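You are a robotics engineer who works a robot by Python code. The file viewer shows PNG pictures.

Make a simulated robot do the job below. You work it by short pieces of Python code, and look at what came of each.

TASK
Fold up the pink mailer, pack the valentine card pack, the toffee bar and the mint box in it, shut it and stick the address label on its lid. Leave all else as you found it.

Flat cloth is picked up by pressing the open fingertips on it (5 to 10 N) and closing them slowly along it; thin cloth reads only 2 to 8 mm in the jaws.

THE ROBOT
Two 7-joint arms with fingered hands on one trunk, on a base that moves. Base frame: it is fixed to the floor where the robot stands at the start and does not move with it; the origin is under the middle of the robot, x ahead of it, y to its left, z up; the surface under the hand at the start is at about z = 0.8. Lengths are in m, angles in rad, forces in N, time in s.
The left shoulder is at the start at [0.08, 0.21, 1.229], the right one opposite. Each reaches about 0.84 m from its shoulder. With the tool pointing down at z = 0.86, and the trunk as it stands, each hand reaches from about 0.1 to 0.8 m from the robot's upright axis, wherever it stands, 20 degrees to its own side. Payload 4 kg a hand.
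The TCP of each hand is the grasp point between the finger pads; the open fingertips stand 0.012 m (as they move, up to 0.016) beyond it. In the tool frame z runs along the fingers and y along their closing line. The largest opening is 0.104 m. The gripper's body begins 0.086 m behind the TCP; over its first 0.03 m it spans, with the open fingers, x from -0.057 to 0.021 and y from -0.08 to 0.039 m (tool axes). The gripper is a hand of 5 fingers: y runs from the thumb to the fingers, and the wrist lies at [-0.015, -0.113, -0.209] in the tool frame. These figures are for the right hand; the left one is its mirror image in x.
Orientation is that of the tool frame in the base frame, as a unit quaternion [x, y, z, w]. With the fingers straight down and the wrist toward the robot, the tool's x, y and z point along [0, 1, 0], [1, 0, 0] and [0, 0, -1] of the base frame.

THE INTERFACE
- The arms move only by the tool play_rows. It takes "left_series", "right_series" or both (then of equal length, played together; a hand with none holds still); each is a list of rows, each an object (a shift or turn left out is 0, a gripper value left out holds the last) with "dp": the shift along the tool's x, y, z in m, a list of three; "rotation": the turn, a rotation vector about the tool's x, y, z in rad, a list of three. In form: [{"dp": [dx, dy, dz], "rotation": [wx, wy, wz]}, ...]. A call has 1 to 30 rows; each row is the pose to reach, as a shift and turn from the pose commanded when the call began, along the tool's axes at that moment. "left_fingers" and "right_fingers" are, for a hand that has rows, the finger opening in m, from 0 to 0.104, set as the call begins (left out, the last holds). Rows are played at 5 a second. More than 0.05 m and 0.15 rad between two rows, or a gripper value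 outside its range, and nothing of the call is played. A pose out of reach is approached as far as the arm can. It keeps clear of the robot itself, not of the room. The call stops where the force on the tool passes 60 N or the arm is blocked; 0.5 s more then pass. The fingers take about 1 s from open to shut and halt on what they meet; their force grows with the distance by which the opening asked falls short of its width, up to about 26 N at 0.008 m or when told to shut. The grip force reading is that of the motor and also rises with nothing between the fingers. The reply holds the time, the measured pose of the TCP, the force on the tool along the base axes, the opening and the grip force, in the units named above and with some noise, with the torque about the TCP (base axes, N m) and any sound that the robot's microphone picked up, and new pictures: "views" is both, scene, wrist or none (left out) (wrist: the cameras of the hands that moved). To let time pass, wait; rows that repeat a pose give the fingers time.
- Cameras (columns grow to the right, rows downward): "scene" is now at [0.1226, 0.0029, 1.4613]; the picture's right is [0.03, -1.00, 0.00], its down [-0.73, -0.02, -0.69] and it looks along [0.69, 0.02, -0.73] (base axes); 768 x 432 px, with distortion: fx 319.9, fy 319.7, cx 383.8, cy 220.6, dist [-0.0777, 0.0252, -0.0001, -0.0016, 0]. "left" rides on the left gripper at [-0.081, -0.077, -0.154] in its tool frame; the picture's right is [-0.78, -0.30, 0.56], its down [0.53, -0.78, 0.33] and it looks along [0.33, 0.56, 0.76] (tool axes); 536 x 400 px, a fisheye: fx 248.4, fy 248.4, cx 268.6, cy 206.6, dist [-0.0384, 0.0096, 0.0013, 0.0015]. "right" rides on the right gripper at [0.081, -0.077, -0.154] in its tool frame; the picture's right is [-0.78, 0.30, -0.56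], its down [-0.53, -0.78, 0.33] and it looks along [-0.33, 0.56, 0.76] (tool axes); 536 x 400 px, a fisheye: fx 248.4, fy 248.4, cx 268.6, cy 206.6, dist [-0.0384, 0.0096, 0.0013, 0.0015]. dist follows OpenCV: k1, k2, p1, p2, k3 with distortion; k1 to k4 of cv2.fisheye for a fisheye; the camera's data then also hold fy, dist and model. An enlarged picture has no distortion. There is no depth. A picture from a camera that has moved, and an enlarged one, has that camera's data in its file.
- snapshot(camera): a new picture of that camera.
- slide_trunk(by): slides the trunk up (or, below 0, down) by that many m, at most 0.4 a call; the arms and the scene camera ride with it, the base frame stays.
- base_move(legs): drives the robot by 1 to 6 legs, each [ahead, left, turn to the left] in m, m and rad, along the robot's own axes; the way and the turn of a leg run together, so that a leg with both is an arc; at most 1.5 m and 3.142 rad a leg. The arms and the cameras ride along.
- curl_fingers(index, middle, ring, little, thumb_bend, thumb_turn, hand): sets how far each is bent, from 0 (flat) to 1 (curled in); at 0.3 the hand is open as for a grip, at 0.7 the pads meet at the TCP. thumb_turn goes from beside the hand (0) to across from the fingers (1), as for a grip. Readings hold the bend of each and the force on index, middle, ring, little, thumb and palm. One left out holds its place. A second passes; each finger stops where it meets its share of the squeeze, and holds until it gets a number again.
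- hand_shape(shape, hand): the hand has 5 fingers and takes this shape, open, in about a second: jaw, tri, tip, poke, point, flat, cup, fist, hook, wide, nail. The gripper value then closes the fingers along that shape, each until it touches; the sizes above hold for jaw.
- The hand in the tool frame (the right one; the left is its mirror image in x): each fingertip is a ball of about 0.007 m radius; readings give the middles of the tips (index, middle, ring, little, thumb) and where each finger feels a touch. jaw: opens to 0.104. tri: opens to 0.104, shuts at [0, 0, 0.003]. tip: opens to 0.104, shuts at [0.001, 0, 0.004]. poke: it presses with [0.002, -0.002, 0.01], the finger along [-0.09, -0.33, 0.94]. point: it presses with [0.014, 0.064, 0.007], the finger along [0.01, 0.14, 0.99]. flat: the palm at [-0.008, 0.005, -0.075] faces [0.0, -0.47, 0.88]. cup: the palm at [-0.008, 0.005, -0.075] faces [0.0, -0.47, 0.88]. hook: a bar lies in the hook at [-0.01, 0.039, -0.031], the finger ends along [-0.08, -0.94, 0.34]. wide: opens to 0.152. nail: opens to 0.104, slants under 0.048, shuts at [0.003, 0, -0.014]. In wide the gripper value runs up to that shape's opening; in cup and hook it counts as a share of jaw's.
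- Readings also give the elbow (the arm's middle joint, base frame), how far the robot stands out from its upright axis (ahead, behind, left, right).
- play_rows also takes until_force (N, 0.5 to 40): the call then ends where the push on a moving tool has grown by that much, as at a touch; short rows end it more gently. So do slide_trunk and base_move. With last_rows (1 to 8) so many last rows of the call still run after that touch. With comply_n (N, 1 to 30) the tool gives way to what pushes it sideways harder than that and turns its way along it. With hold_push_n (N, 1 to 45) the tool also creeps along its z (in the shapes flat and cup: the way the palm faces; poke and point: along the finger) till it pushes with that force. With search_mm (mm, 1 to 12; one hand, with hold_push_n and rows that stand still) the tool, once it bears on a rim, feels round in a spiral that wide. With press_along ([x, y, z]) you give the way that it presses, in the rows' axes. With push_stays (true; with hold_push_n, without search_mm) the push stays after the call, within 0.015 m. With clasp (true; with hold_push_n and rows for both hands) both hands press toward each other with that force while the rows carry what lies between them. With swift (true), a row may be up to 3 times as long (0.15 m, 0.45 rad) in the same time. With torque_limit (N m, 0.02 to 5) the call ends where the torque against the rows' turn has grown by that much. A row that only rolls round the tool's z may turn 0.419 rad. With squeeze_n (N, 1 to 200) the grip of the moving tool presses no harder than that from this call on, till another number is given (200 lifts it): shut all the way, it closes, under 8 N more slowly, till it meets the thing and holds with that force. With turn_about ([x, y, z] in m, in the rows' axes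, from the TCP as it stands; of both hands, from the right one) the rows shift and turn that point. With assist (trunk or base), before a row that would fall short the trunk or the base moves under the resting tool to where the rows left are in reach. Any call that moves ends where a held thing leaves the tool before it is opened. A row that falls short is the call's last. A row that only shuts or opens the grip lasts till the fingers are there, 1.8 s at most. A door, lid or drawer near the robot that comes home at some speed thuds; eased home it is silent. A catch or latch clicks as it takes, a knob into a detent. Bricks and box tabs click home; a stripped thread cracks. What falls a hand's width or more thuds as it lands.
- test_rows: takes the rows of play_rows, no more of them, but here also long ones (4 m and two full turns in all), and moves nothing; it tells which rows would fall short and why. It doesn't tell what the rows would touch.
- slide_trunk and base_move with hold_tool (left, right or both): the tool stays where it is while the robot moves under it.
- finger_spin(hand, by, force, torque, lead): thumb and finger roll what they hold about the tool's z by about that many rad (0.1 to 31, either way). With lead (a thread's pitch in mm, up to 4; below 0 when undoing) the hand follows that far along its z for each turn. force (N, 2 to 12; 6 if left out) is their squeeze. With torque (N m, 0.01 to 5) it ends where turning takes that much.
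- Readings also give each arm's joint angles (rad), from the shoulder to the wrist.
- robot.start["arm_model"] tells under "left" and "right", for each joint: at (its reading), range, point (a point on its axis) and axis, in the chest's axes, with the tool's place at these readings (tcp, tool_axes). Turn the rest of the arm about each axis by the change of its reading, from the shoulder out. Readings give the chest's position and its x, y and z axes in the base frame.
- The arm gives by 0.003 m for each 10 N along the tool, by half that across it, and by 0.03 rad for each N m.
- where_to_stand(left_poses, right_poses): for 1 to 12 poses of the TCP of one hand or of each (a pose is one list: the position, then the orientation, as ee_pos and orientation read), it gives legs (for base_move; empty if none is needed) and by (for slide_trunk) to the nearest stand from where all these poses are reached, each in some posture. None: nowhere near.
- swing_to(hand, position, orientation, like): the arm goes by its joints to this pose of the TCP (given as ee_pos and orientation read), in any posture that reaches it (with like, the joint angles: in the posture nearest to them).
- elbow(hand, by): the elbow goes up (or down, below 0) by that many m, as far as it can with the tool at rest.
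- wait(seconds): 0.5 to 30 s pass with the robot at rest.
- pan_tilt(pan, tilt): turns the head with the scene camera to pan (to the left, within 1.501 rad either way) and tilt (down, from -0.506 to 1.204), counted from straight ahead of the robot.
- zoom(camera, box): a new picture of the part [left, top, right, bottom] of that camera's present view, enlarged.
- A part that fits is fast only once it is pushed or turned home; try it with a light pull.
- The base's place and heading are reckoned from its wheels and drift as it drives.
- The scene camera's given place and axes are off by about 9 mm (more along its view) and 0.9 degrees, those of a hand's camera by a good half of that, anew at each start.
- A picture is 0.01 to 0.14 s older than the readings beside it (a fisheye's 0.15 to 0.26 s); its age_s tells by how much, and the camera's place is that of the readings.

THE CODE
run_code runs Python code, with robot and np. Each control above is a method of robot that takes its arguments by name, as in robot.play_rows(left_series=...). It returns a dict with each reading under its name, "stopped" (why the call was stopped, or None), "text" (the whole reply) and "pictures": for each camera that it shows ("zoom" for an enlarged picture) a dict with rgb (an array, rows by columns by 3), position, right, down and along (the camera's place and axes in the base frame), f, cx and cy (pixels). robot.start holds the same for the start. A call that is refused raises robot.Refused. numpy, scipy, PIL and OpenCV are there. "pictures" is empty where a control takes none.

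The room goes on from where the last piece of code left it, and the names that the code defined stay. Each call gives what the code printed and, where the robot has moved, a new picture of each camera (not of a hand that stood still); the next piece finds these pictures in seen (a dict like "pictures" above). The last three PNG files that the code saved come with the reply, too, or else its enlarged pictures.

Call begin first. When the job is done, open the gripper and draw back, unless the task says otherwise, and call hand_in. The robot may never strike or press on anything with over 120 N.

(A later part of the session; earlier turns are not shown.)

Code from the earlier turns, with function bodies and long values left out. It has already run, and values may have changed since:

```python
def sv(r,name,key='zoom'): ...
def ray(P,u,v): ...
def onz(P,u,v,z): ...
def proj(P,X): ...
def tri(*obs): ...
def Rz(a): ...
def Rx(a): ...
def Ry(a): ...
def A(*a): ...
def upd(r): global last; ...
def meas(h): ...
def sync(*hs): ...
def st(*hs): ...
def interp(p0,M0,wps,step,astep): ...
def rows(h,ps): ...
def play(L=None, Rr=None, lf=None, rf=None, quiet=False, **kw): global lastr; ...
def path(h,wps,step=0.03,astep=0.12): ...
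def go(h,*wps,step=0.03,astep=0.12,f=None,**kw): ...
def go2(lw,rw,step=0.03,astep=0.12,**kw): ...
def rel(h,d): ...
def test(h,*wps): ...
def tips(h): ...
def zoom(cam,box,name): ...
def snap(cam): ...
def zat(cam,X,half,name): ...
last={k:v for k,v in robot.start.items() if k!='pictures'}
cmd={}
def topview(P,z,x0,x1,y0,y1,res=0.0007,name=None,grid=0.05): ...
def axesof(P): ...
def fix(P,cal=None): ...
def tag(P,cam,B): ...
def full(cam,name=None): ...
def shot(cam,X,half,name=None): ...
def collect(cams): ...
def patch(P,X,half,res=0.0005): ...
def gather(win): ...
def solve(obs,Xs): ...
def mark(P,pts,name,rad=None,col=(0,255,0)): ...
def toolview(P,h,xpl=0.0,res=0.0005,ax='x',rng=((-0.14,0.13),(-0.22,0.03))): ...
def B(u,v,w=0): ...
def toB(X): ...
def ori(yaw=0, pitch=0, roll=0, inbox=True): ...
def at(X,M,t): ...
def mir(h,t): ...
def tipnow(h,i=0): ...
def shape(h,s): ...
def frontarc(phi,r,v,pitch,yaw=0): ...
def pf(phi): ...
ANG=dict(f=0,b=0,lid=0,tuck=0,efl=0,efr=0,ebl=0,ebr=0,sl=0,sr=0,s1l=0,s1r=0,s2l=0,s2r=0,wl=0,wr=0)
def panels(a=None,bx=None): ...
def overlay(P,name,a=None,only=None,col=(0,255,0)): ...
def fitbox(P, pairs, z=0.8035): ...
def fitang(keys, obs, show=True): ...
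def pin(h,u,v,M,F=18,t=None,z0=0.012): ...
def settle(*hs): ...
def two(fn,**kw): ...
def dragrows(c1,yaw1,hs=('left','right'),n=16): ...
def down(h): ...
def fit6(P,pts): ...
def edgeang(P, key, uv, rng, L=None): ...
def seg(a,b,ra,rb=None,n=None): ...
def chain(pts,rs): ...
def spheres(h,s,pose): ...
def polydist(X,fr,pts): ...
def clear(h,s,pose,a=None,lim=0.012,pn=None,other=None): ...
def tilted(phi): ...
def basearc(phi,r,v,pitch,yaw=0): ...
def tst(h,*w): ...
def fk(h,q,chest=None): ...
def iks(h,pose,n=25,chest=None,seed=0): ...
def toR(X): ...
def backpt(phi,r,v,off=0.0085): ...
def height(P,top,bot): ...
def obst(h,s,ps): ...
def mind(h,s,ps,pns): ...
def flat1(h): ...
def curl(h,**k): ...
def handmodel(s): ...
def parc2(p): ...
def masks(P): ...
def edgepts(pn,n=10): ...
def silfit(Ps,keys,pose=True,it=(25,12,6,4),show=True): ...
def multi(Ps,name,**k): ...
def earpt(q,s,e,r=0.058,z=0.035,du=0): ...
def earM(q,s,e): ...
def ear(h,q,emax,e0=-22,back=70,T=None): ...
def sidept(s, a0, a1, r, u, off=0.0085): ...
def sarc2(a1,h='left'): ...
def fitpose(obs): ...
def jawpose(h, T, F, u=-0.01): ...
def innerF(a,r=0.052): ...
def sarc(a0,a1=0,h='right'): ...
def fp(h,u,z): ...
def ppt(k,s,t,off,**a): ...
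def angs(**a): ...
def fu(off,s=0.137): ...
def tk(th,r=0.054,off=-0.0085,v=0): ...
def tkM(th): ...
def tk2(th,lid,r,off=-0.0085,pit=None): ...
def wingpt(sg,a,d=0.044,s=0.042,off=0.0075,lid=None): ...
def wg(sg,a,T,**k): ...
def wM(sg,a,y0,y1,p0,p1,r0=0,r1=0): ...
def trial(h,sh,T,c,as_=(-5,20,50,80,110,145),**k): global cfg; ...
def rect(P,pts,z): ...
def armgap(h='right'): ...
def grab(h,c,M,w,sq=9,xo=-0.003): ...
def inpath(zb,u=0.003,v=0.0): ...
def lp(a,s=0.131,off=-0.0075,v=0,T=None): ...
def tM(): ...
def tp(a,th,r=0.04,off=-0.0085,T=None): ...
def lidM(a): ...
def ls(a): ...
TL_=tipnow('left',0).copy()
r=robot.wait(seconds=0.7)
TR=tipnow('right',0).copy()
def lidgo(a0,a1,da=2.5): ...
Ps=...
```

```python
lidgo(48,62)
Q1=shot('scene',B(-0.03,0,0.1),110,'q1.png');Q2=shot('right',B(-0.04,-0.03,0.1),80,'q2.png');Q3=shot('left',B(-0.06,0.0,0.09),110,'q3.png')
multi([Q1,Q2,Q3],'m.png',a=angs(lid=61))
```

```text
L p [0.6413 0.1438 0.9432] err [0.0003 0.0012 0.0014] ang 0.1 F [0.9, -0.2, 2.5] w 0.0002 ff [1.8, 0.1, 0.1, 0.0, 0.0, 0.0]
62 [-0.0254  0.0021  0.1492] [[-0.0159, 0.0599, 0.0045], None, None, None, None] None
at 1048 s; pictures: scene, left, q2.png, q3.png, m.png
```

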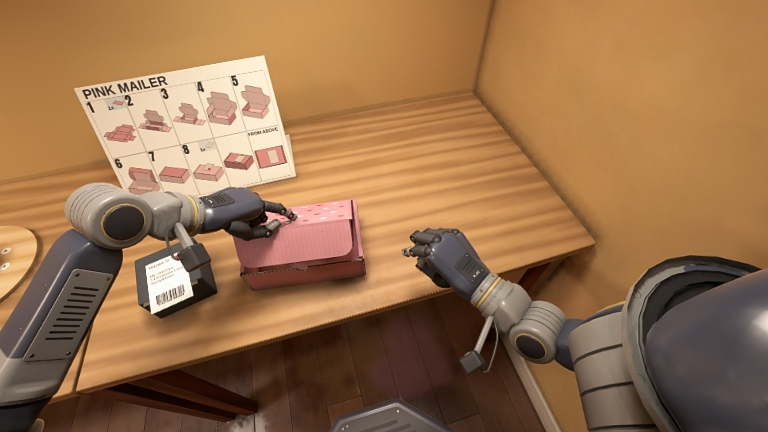

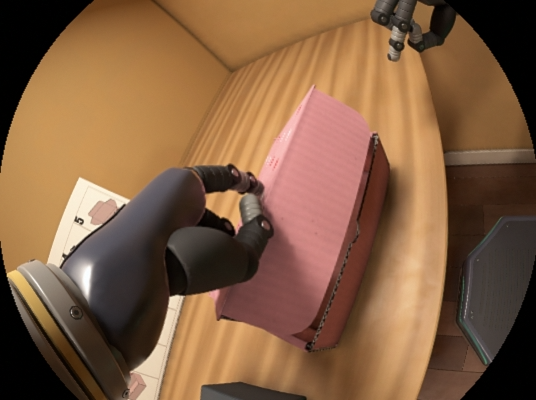

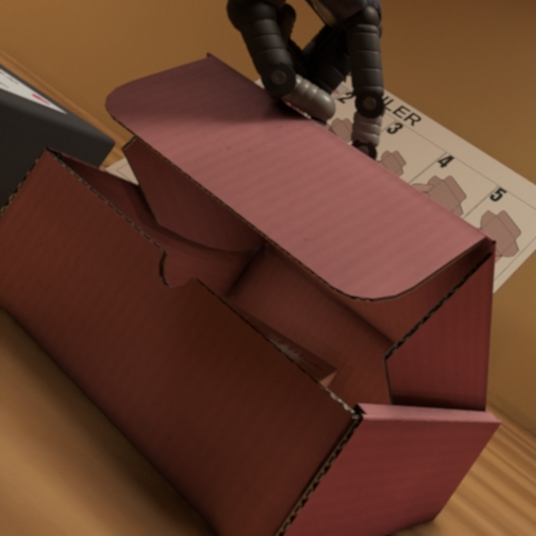

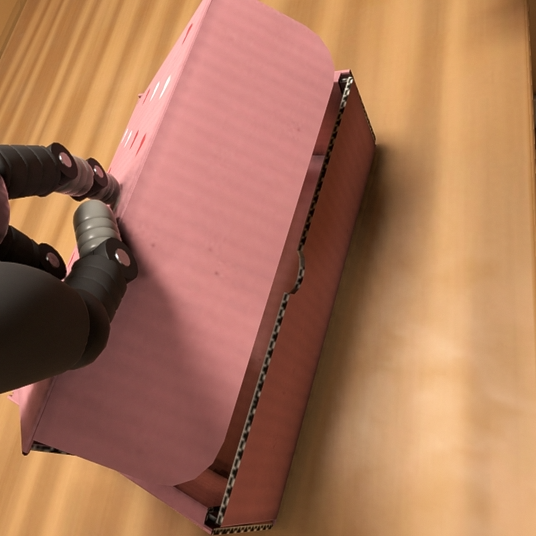

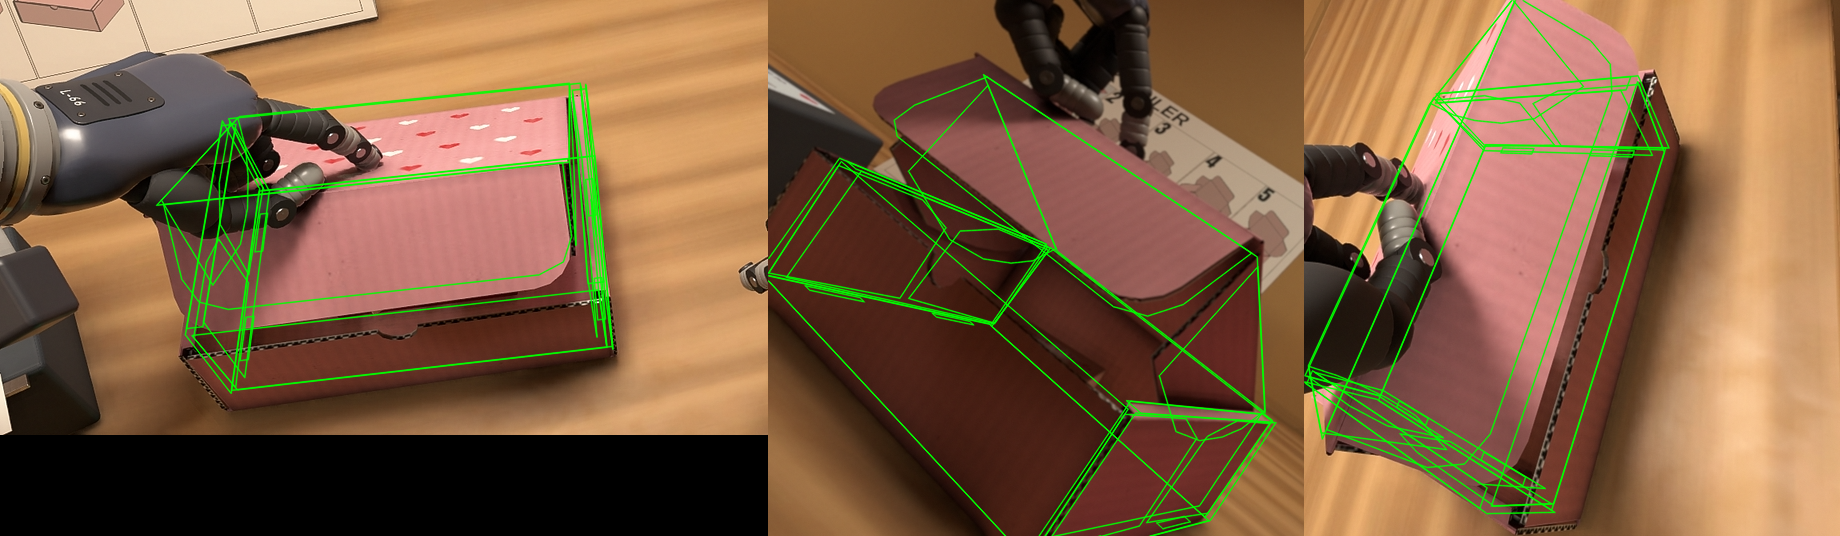

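```python
fitpose([(Q1,(-0.078,-0.118,0.001),(616,354)),(Q1,(-0.078,0.118,0.001),(229,410)),(Q1,(-0.079,0,0.0748),(398,331)),(Q2,(-0.079,0.117,0.0748),(48,151)),(Q2,(-0.079,-0.117,0.0748),(361,414)),(Q2,(-0.079,0,0.0748),(180,264)),(Q3,(-0.079,0.117,0.0748),(216,530)),(Q3,(-0.079,-0.117,0.0748),(348,72)),(Q3,(-0.079,0,0.0748),(293,272))])
ANG.update(lid=56,b=89)
fitang(['lid','tuck'],[(Q2,'lid',1,(493,241)),(Q2,'lid',2,(208,55)),(Q3,'lid',2,(25,452)),(Q2,'tuck',3,(335,292)),(Q3,'tuck',4,(208,470))])
multi([Q1,Q2,Q3],'m.png')
print(toB(ppt('tuck',0.062,0,0)),toB(ppt('tuck',0,0,0)))
```

```text
{'c': array([0.6904, 0.0878, 0.8012]), 'yaw': np.float64(0.9638558057664599)} d [-0.0098  0.0009  1.8384] res [ 1.6  3.1  0.3  3.5  1.6 -3.4 -4.7 -2.9 -1.9  1.5  0.5  0.3 -3.8 -1.7 -0.   0.2 -3.9 -1.8]
{'lid': 57.0, 'tuck': 82.8} res [ -2.7   4.1  -6.1   0.3   4.6  -0.2   7.3  -7.3   6.1 -23.5]
[-0.0878  0.      0.113 ] [-0.047   0.      0.1597]
at 1048 s; pictures: m.png
```

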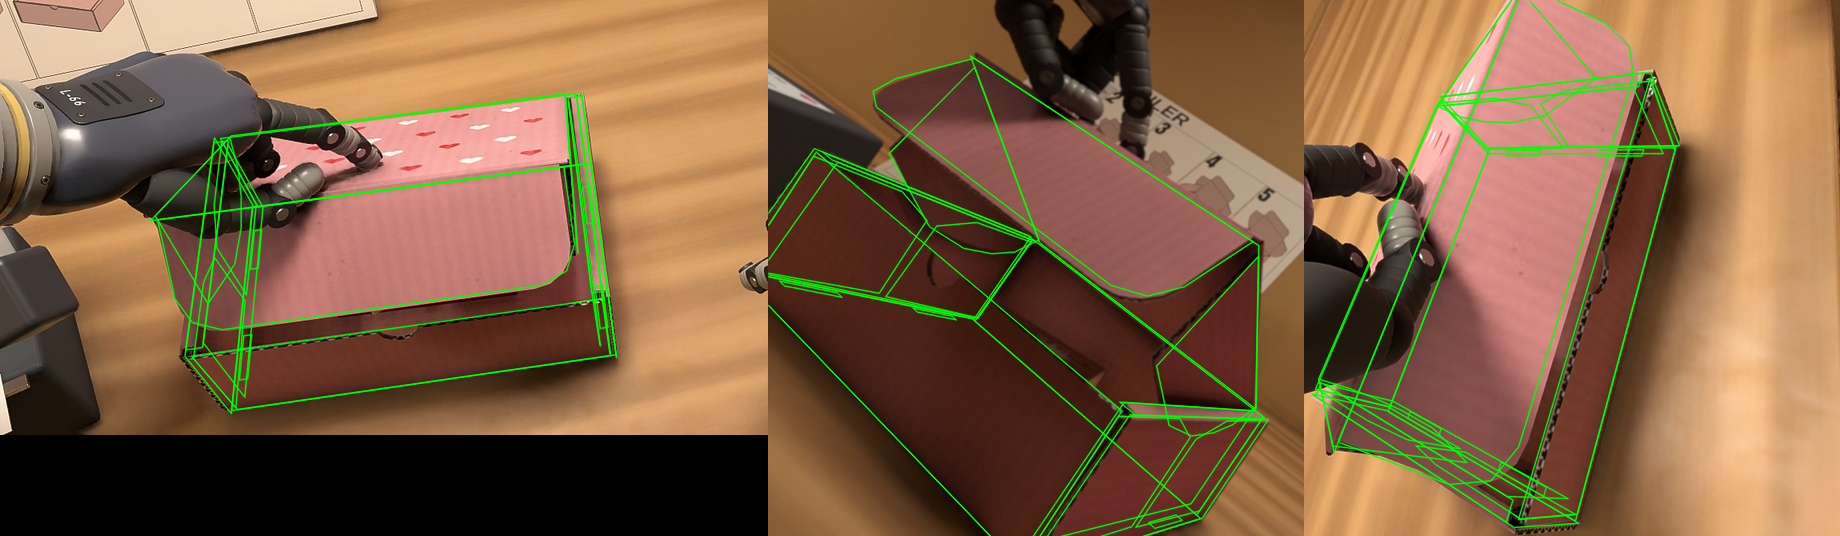

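```python
(o,F),_=panels()['lid']; q=F.T@(tips('left')[0]-o); qc=F.T@(cmd['left'][0]+cmd['left'][1]@TL_-o); print(q,qc)
S0,V0,O0=qc
def lp2(a): return at(ppt('lid',S0,V0,O0,lid=a),ori(-46.8,np.interp(a,[57,93],[6.8,22])),TL_)
def tp(a,th,r=0.04,off=-0.0075): return at(ppt('tuck',r,0,off,lid=a,tuck=th),ori(30,64),TR)
ps=[lp2(a) for a in (58.5,60,61.5,63)]; play(L=ps+[ps[-1]],quiet=True); st('left')
ANG['lid']=63
print(clear('right','poke',tp(63,84),lim=0.02,other=('point',meas('left'))),'|',clear('right','poke',tp(72,108),angs(lid=72,tuck=105),lim=0.02,other=('point',lp2(72))))
go('right',at(B(-0.15,-0.06,0.13),ori(30,64),TR),tp(63,84,off=-0.04),quiet=True)
go('right',tp(63,84,off=-0.012),step=0.008)
Q1=shot('scene',B(-0.03,0,0.1),110,'q1.png');Q2=shot('right',B(-0.07,0.03,0.1),100,'q2.png');Q3=shot('left',B(-0.07,0.0,0.09),110,'q3.png')
multi([Q1,Q2,Q3],'m.png')
```

```text
[ 0.118   0.0019 -0.0089] [ 0.1179 -0.0002 -0.0076]
L p [0.6347 0.1436 0.9303] err [0.0006 0.0014 0.0015] ang 0.2 F [-0.3, -0.1, 2.4] w 0.0002 ff [1.9, 0.0, 0.0, 0.0, 0.0, 0.0]
index/tuck:-2 | index/tuck:-3 others/lid:3 others/tuck:3 index/f:4 thumb/f:19
R p [0.5789 0.0845 0.9379] err [0.0004 0.0015 0.0001] ang 0.3 F [0.2, -0.1, -0.2] w 0.0002 ff [0.0, 0.1, 0.0, 0.0, 0.1, 0.1]
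>> left_touch: [[-0.015, 0.0604, 0.0056], -, -, -, -]
R p [0.6    0.0831 0.9233] err [-0.0018 -0.0003  0.0012] ang 0.2 F [-0.6, 0.5, 0.0] w 0.0002 ff [0.0, 0.0, 0.0, 0.1, 0.1, 0.0]
at 1053 s; pictures: scene, right, left, q2.png, q3.png, m.png
```

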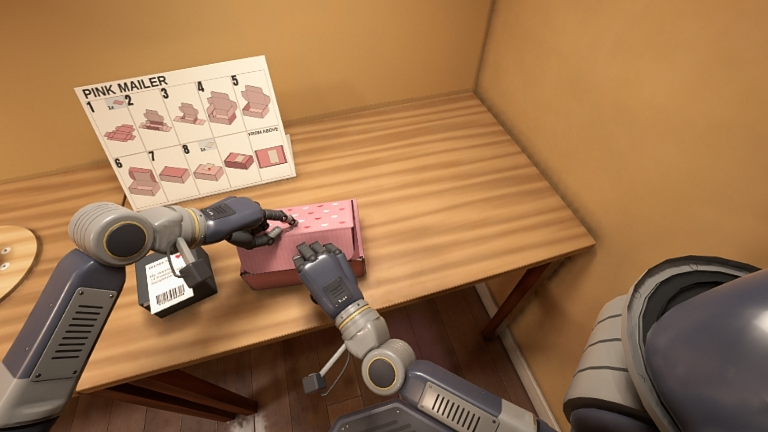

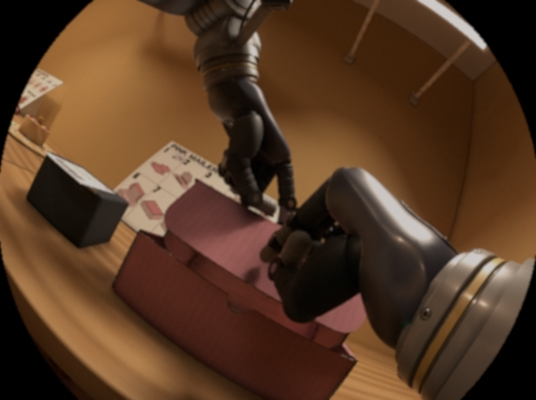

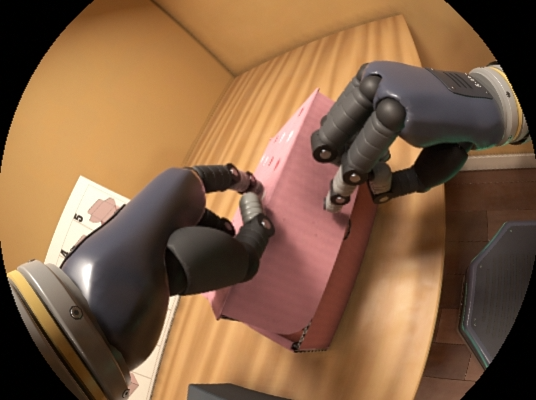

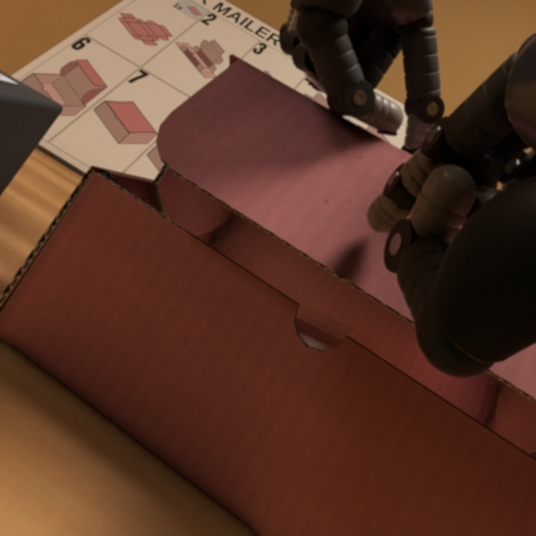

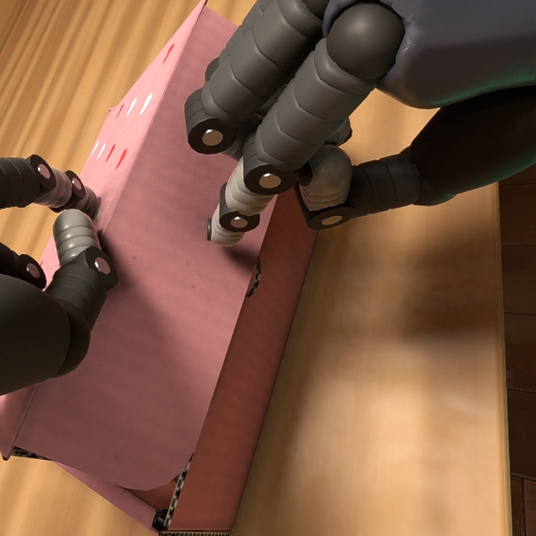

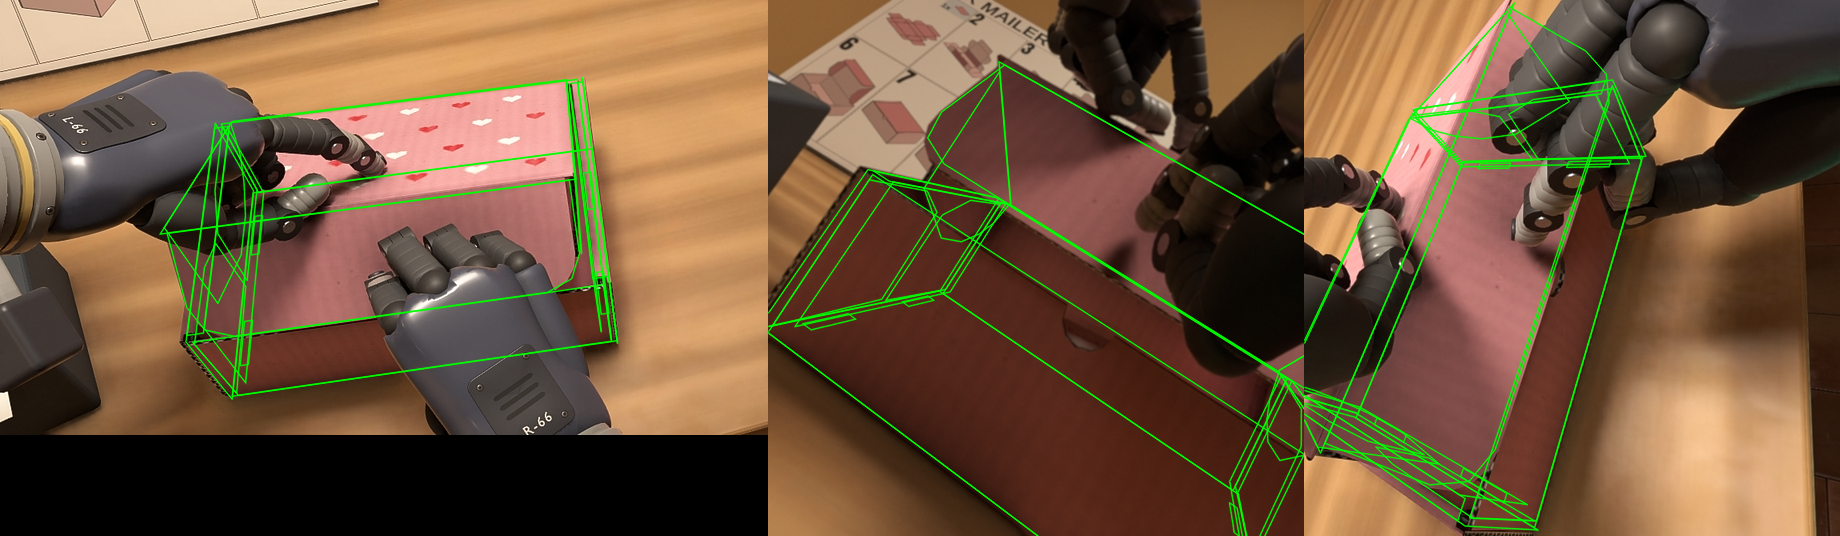

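```python
def tp(a,th,r=0.04,off=-0.0075): return at(ppt('tuck',r,0,off,lid=a,tuck=th),ori(np.interp(th,[84,108],[30,27]),np.interp(th,[84,108],[64,72])),TR)
print(clear('right','poke',tp(72,108),angs(lid=72,tuck=105),lim=0.02,other=('point',lp2(72))))
tst('right',tp(63,108),tp(72,108))
ps=[tp(63,t) for t in range(84,109,3)]; play(Rr=ps+[ps[-1]]*2,quiet=True); st(); print(last['right_touch'])
Q1=shot('scene',B(-0.03,0,0.1),110,'q1.png');Q2=shot('right',B(-0.07,0.03,0.1),100,'q2.png');Q3=shot('left',B(-0.07,0.0,0.09),110,'q3.png')
multi([Q1,Q2,Q3],'m.png',a=angs(tuck=104))
```

```text
index/tuck:-3 index/f:4 others/lid:10 others/tuck:10 thumb/f:18
every row is in reach
L p [0.6339 0.1439 0.9302] err [-0.0002  0.0017  0.0014] ang 0.3 F [0.8, 0.5, 1.0] w 0.096 ff [0.5, 0.0, 0.0, 0.1, 0.0, 0.0]
R p [0.6172 0.0824 0.9092] err [-0.0023 -0.0013 -0.0009] ang 0.2 F [-1.0, 0.2, 1.3] w 0.0002 ff [1.3, 0.0, 0.0, 0.0, 0.0, 0.0]
[[-0.0032, -0.0012, 0.0093], None, None, None, None]
at 1056 s; pictures: scene, right, q2.png, q3.png, m.png
```

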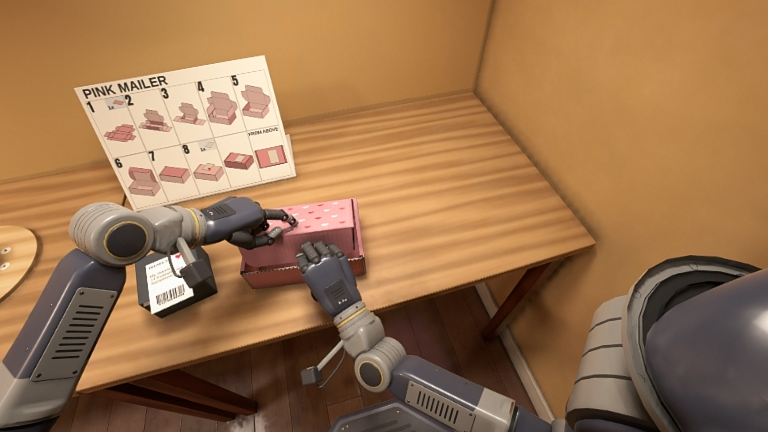

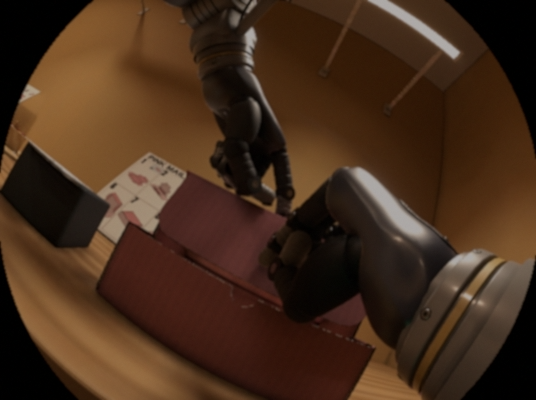

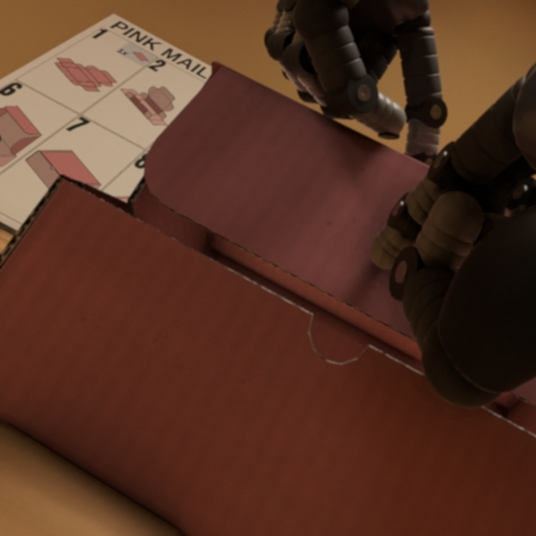

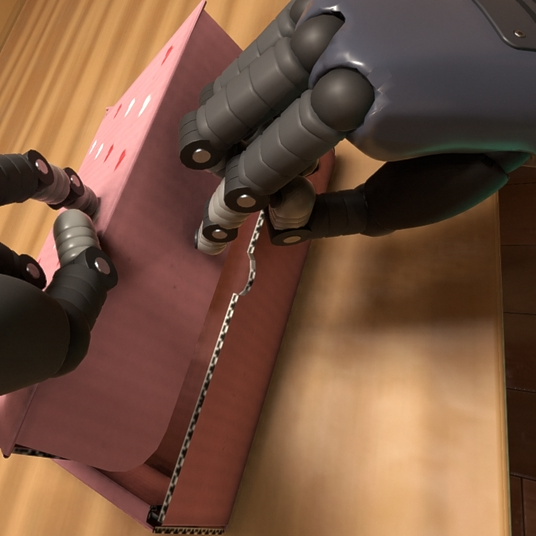

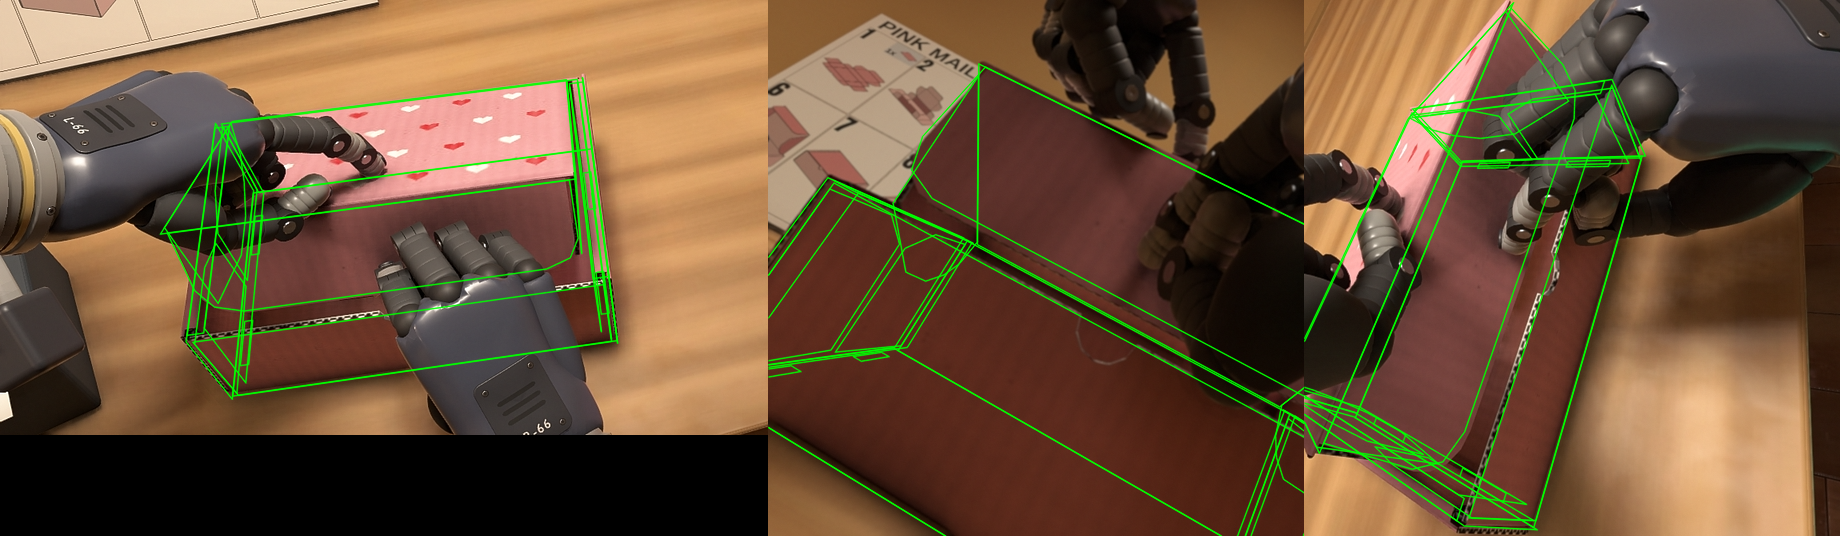

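```python
As=[63,64,65,66,67,68,69,70,71,72]
Ls=[lp2(a) for a in As]; Rs=[tp(a,111,r=np.interp(a,[63,72],[0.04,0.037])) for a in As]
play(L=Ls+[Ls[-1]]*2,Rr=Rs+[Rs[-1]]*2,quiet=True); st(); print(last['right_touch'],lastr.get('heard'))
Q1=shot('scene',B(-0.03,0,0.1),110,'q1.png');Q2=shot('right',B(-0.07,0.03,0.1),100,'q2.png');Q3=shot('left',B(-0.07,0.0,0.09),110,'q3.png')
```

```text
L p [0.6273 0.1445 0.909 ] err [0.0011 0.0031 0.0008] ang 0.6 F [1.6, -0.6, 0.9] w 0.096 ff [1.5, 0.1, 0.0, 0.1, 0.1, 0.0]
R p [0.6166 0.085  0.8883] err [-0.0016  0.0013 -0.0011] ang 0.2 F [-2.0, 0.5, 0.2] w 0.0002 ff [1.6, 0.0, 0.0, 0.0, 0.0, 0.0]
[[-0.0017, -0.0054, 0.0071], None, None, None, None] None
at 1059 s; pictures: scene, right, left, q1.png, q2.png, q3.png
```

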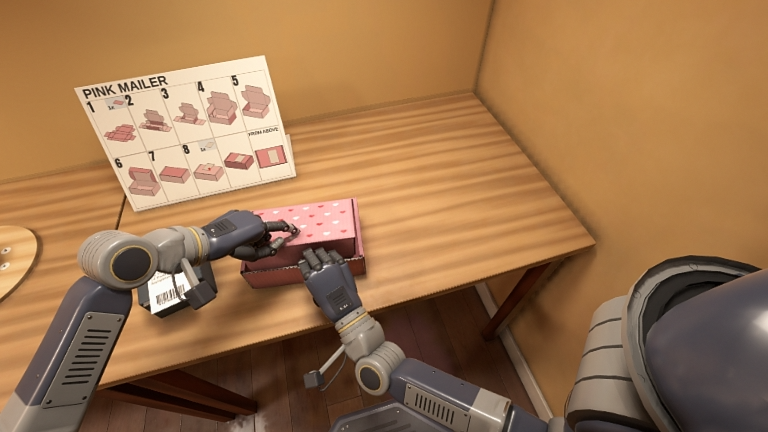

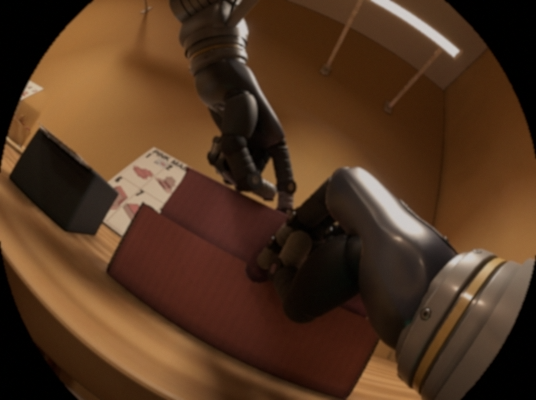

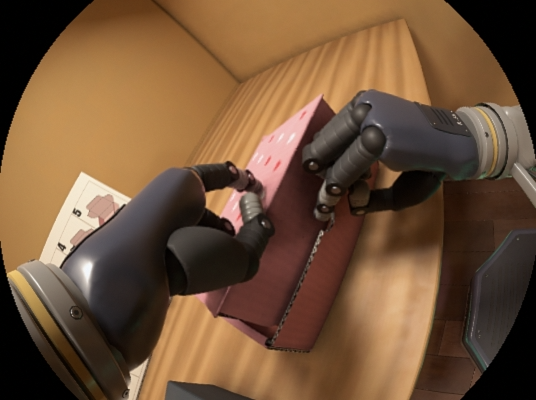

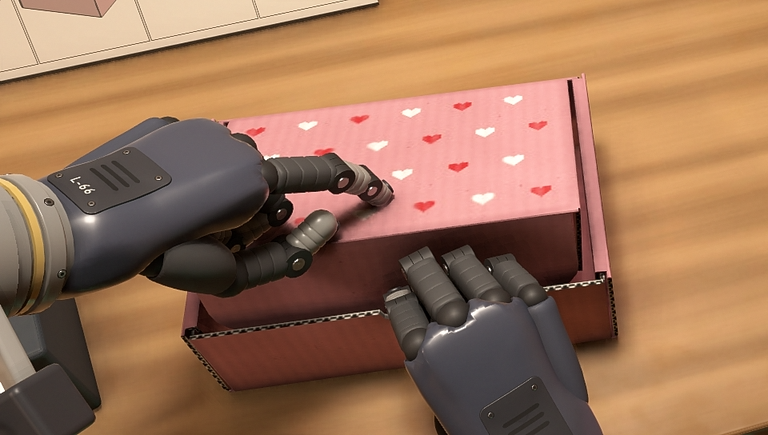

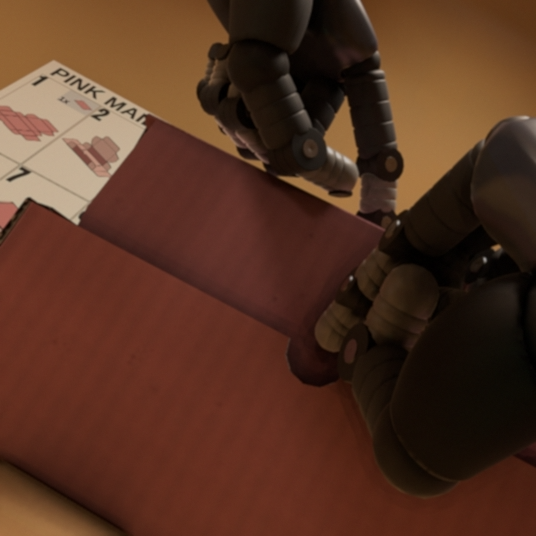

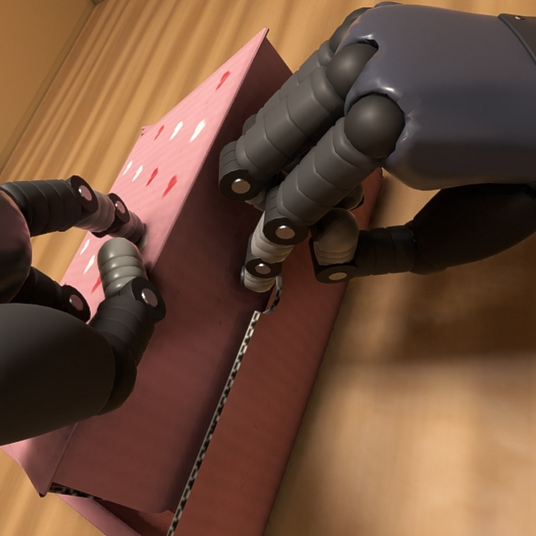

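```python
go('right',rel('right',[-0.015,0,0.004]),rel('right',[-0.04,-0.01,0.012]),step=0.005,quiet=True)
go('right',at(B(-0.14,-0.16,0.12),ori(38,58),TR),quiet=True)
def lidgo2(a0,a1,da=1.5):
    n=int(np.ceil(abs(a1-a0)/da)); ps=[lp2(a) for a in np.linspace(a0,a1,n+1)[1:]]
    play(L=ps+[ps[-1]]*2); st('left'); print(a1,toB(tips('left')[0]))
lidgo2(72,80); lidgo2(80,86)
Q1=shot('scene',B(-0.0,0,0.07),110,'q1.png');Q2=shot('right',B(-0.05,-0.03,0.07),90,'q2.png');Q3=shot('left',B(-0.07,0.0,0.07),120,'q3.png')
```

```text
R p [0.5777 0.0739 0.9019] err [-0.0005  0.0002  0.0005] ang 0.3 F [0.3, 0.6, 0.4] w 0.0002 ff [0.0, 0.0, 0.1, 0.0, 0.0, 0.1]
R p [ 0.5505 -0.0779  0.9231] err [-0.0019 -0.0004  0.0005] ang 0.2 F [-0.2, -1.3, 0.6] w 0.0002 ff [0.1, 0.1, 0.1, 0.0, 0.0, 0.0]
>> left_mean force: [0.81, -0.28, 1.35] | left_touch: [[-0.015, 0.0599, 0.0046], -, -, -, -] | right_mean force: [0.23, -0.16, -0.14]
L p [0.6227 0.143  0.8899] err [0.0011 0.0023 0.0009] ang 0.4 F [1.5, -0.5, 1.3] w 0.096 ff [1.3, 0.0, 0.1, 0.0, 0.1, 0.0]
80 [-0.035   0.0022  0.1062]
>> left_mean force: [0.55, -0.19, 0.91] | left_touch: [[-0.0137, 0.0594, 0.0064], -, -, -, -] | right_mean force: [0.1, 0.16, -0.15]
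L p [0.6206 0.1423 0.8743] err [0.0009 0.0023 0.0001] ang 0.5 F [1.2, -0.7, 0.7] w 0.096 ff [0.7, 0.0, 0.0, 0.0, 0.0, 0.0]
86 [-0.0385  0.0033  0.0931]
at 1066 s; pictures: scene, right, left, q1.png, q2.png, q3.png
```

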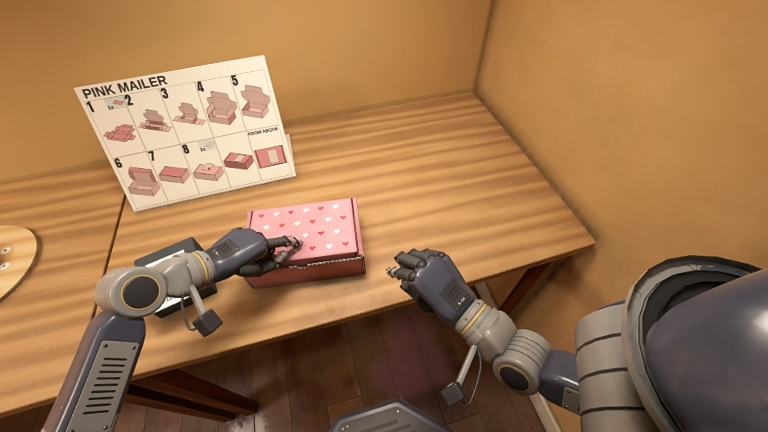

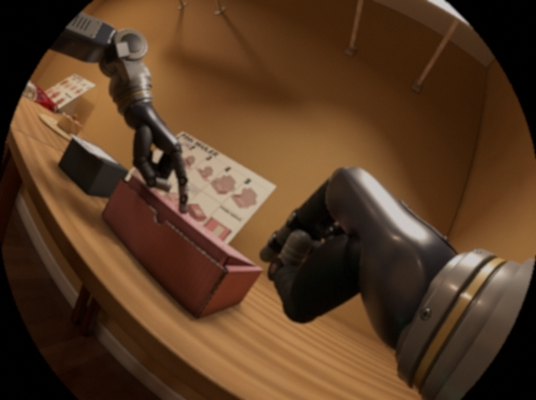

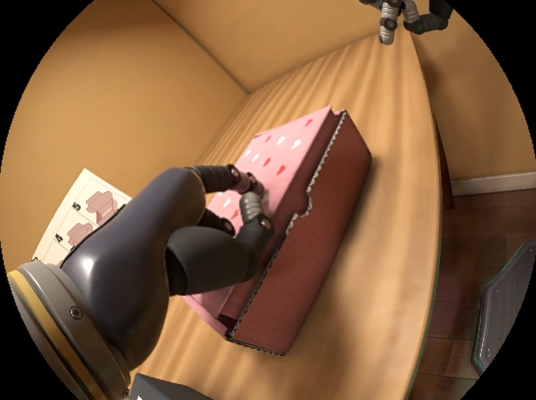

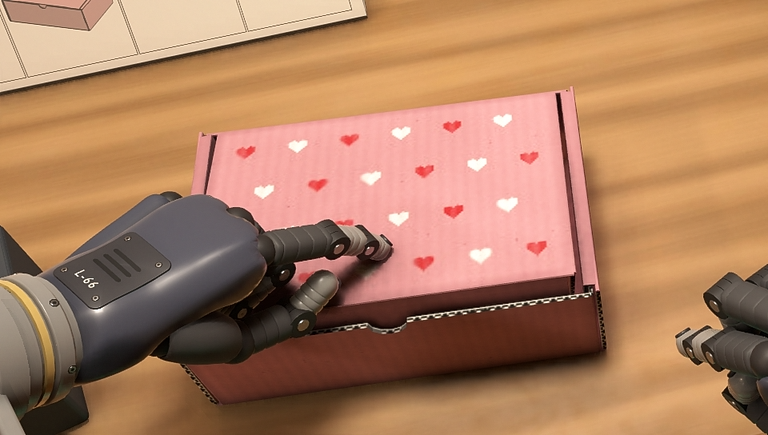

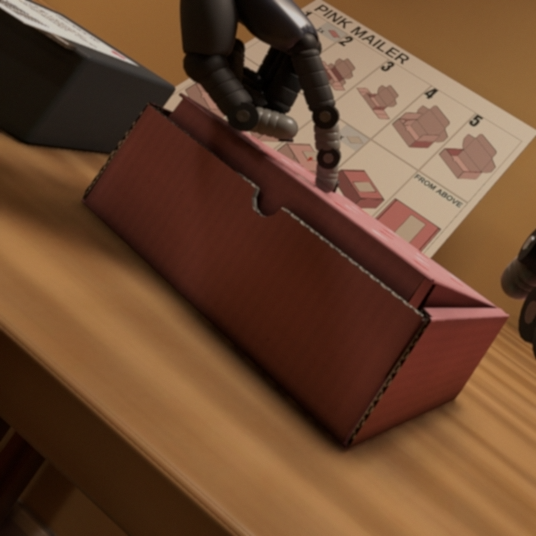

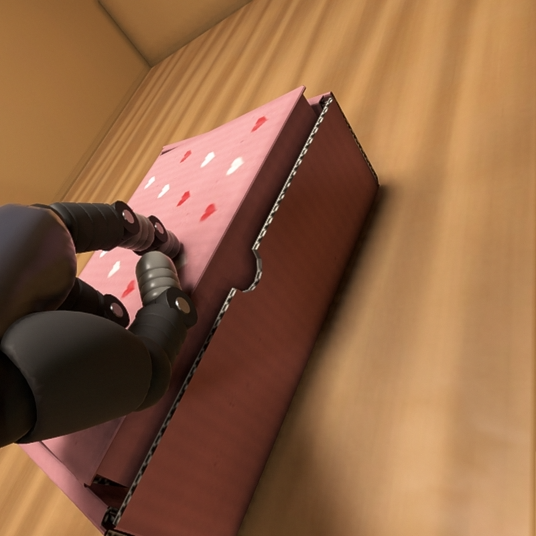

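```python
def lp2(a): return at(ppt('lid',S0,V0,O0,lid=a),ori(-46.8,np.interp(a,[57,86,93],[6.8,19,15])),TL_)
for a0,a1 in ((86,89),(89,91),(91,93)):
    lidgo2(a0,a1,da=0.75)
    if last['left_finger forces'][0]>4: break
Q1=shot('scene',B(-0.0,0,0.07),110,'q1.png');Q2=shot('right',B(-0.05,-0.03,0.07),90,'q2.png');Q3=shot('left',B(-0.07,0.0,0.07),120,'q3.png')
```

```text
>> left_mean force: [0.28, 0.03, 0.89] | left_touch: [[-0.0142, 0.0603, 0.0047], -, -, -, -] | right_mean force: [0.11, -0.16, 0.04]
L p [0.6189 0.1422 0.8697] err [ 0.0004  0.0018 -0.0002] ang 0.1 F [0.7, -0.3, 1.2] w 0.096 ff [1.0, 0.1, 0.0, 0.1, 0.1, 0.0]
89 [-0.0389  0.0013  0.0866]
>> left_mean force: [0.65, 0.31, 1.44] | left_touch: [[-0.0144, 0.0607, 0.0051], -, -, -, -] | right_mean force: [0.22, -0.01, 0.09]
L p [0.6177 0.1425 0.8681] err [-0.0002  0.0018  0.0011] ang 0.2 F [1.5, -0.3, 0.7] w 0.0 ff [1.2, 0.1, 0.0, 0.0, 0.1, 0.0]
91 [-0.0401  0.0012  0.0835]
>> left_mean force: [0.45, -0.08, 1.01] | left_touch: [[-0.0135, 0.0609, 0.0063], -, -, -, -] | right_mean force: [-0.12, 0.22, -0.13]
L p [0.6184 0.1432 0.8651] err [0.0009 0.0023 0.001 ] ang 0.1 F [0.7, -0.2, 0.1] w 0.096 ff [0.3, 0.0, 0.0, 0.0, 0.0, 0.0]
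93 [-0.04    0.0028  0.0803]
at 1070 s; pictures: scene, left, q1.png, q2.png, q3.png
```

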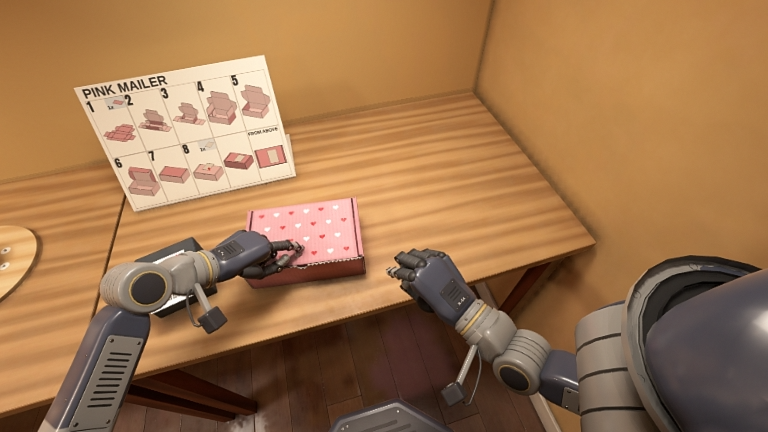

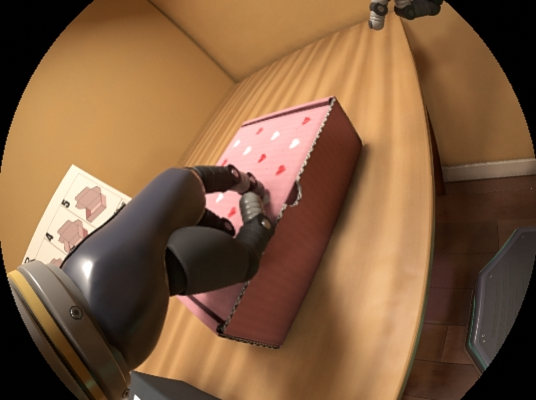

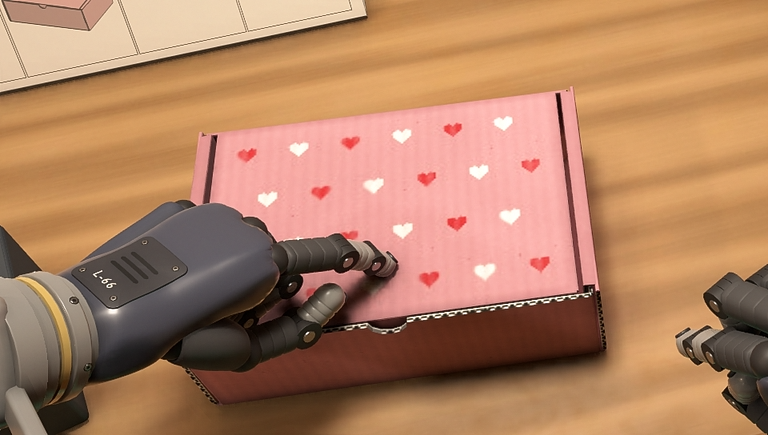

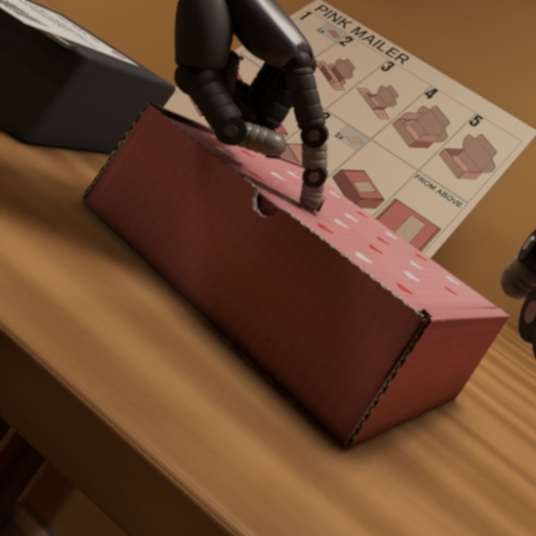

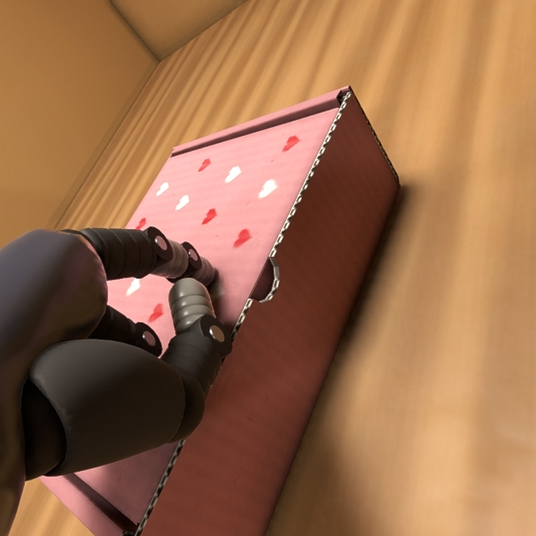

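```python
for i in range(3):
    go('left',rel('left',[0,0,0.006]),step=0.0015,quiet=True); print(toB(tips('left')[0]),last['left_finger forces'][0])
go('left',rel('left',[0,0,0.03]),step=0.006,quiet=True)
r=robot.wait(seconds=3); upd(r)
Q1=shot('scene',B(-0.0,0,0.07),110,'q1.png');Q2=shot('right',B(-0.05,-0.03,0.07),90,'q2.png');Q3=shot('left',B(-0.07,0.0,0.07),120,'q3.png')
```

```text
L p [0.6184 0.1438 0.8694] err [ 0.0009  0.0029 -0.0007] ang 0.1 F [-0.7, 0.4, 0.6] w 0.096 ff [0.1, 0.0, 0.0, 0.0, 0.0, 0.0]
[-0.0406  0.0044  0.0849] 0.1
L p [0.6185 0.1425 0.8772] err [0.001  0.0016 0.0011] ang 0.3 F [-0.5, 0.4, -0.2] w 0.096 ff [0.0, 0.0, 0.0, 0.1, 0.0, 0.0]
[-0.0405  0.003   0.0926] 0.0
L p [0.6164 0.1428 0.8808] err [-0.0011  0.0019 -0.0013] ang 0.1 F [0.7, 0.6, -0.3] w 0.096 ff [0.0, 0.0, 0.0, 0.0, 0.0, 0.0]
[-0.0426  0.0034  0.0963] 0.0
L p [0.6181 0.1425 0.9118] err [ 0.0006  0.0016 -0.0003] ang 0.1 F [0.1, -0.4, 0.4] w 0.096 ff [0.0, 0.1, 0.1, 0.0, 0.1, 0.1]
at 1078 s; pictures: scene, left, q1.png, q2.png, q3.png
```

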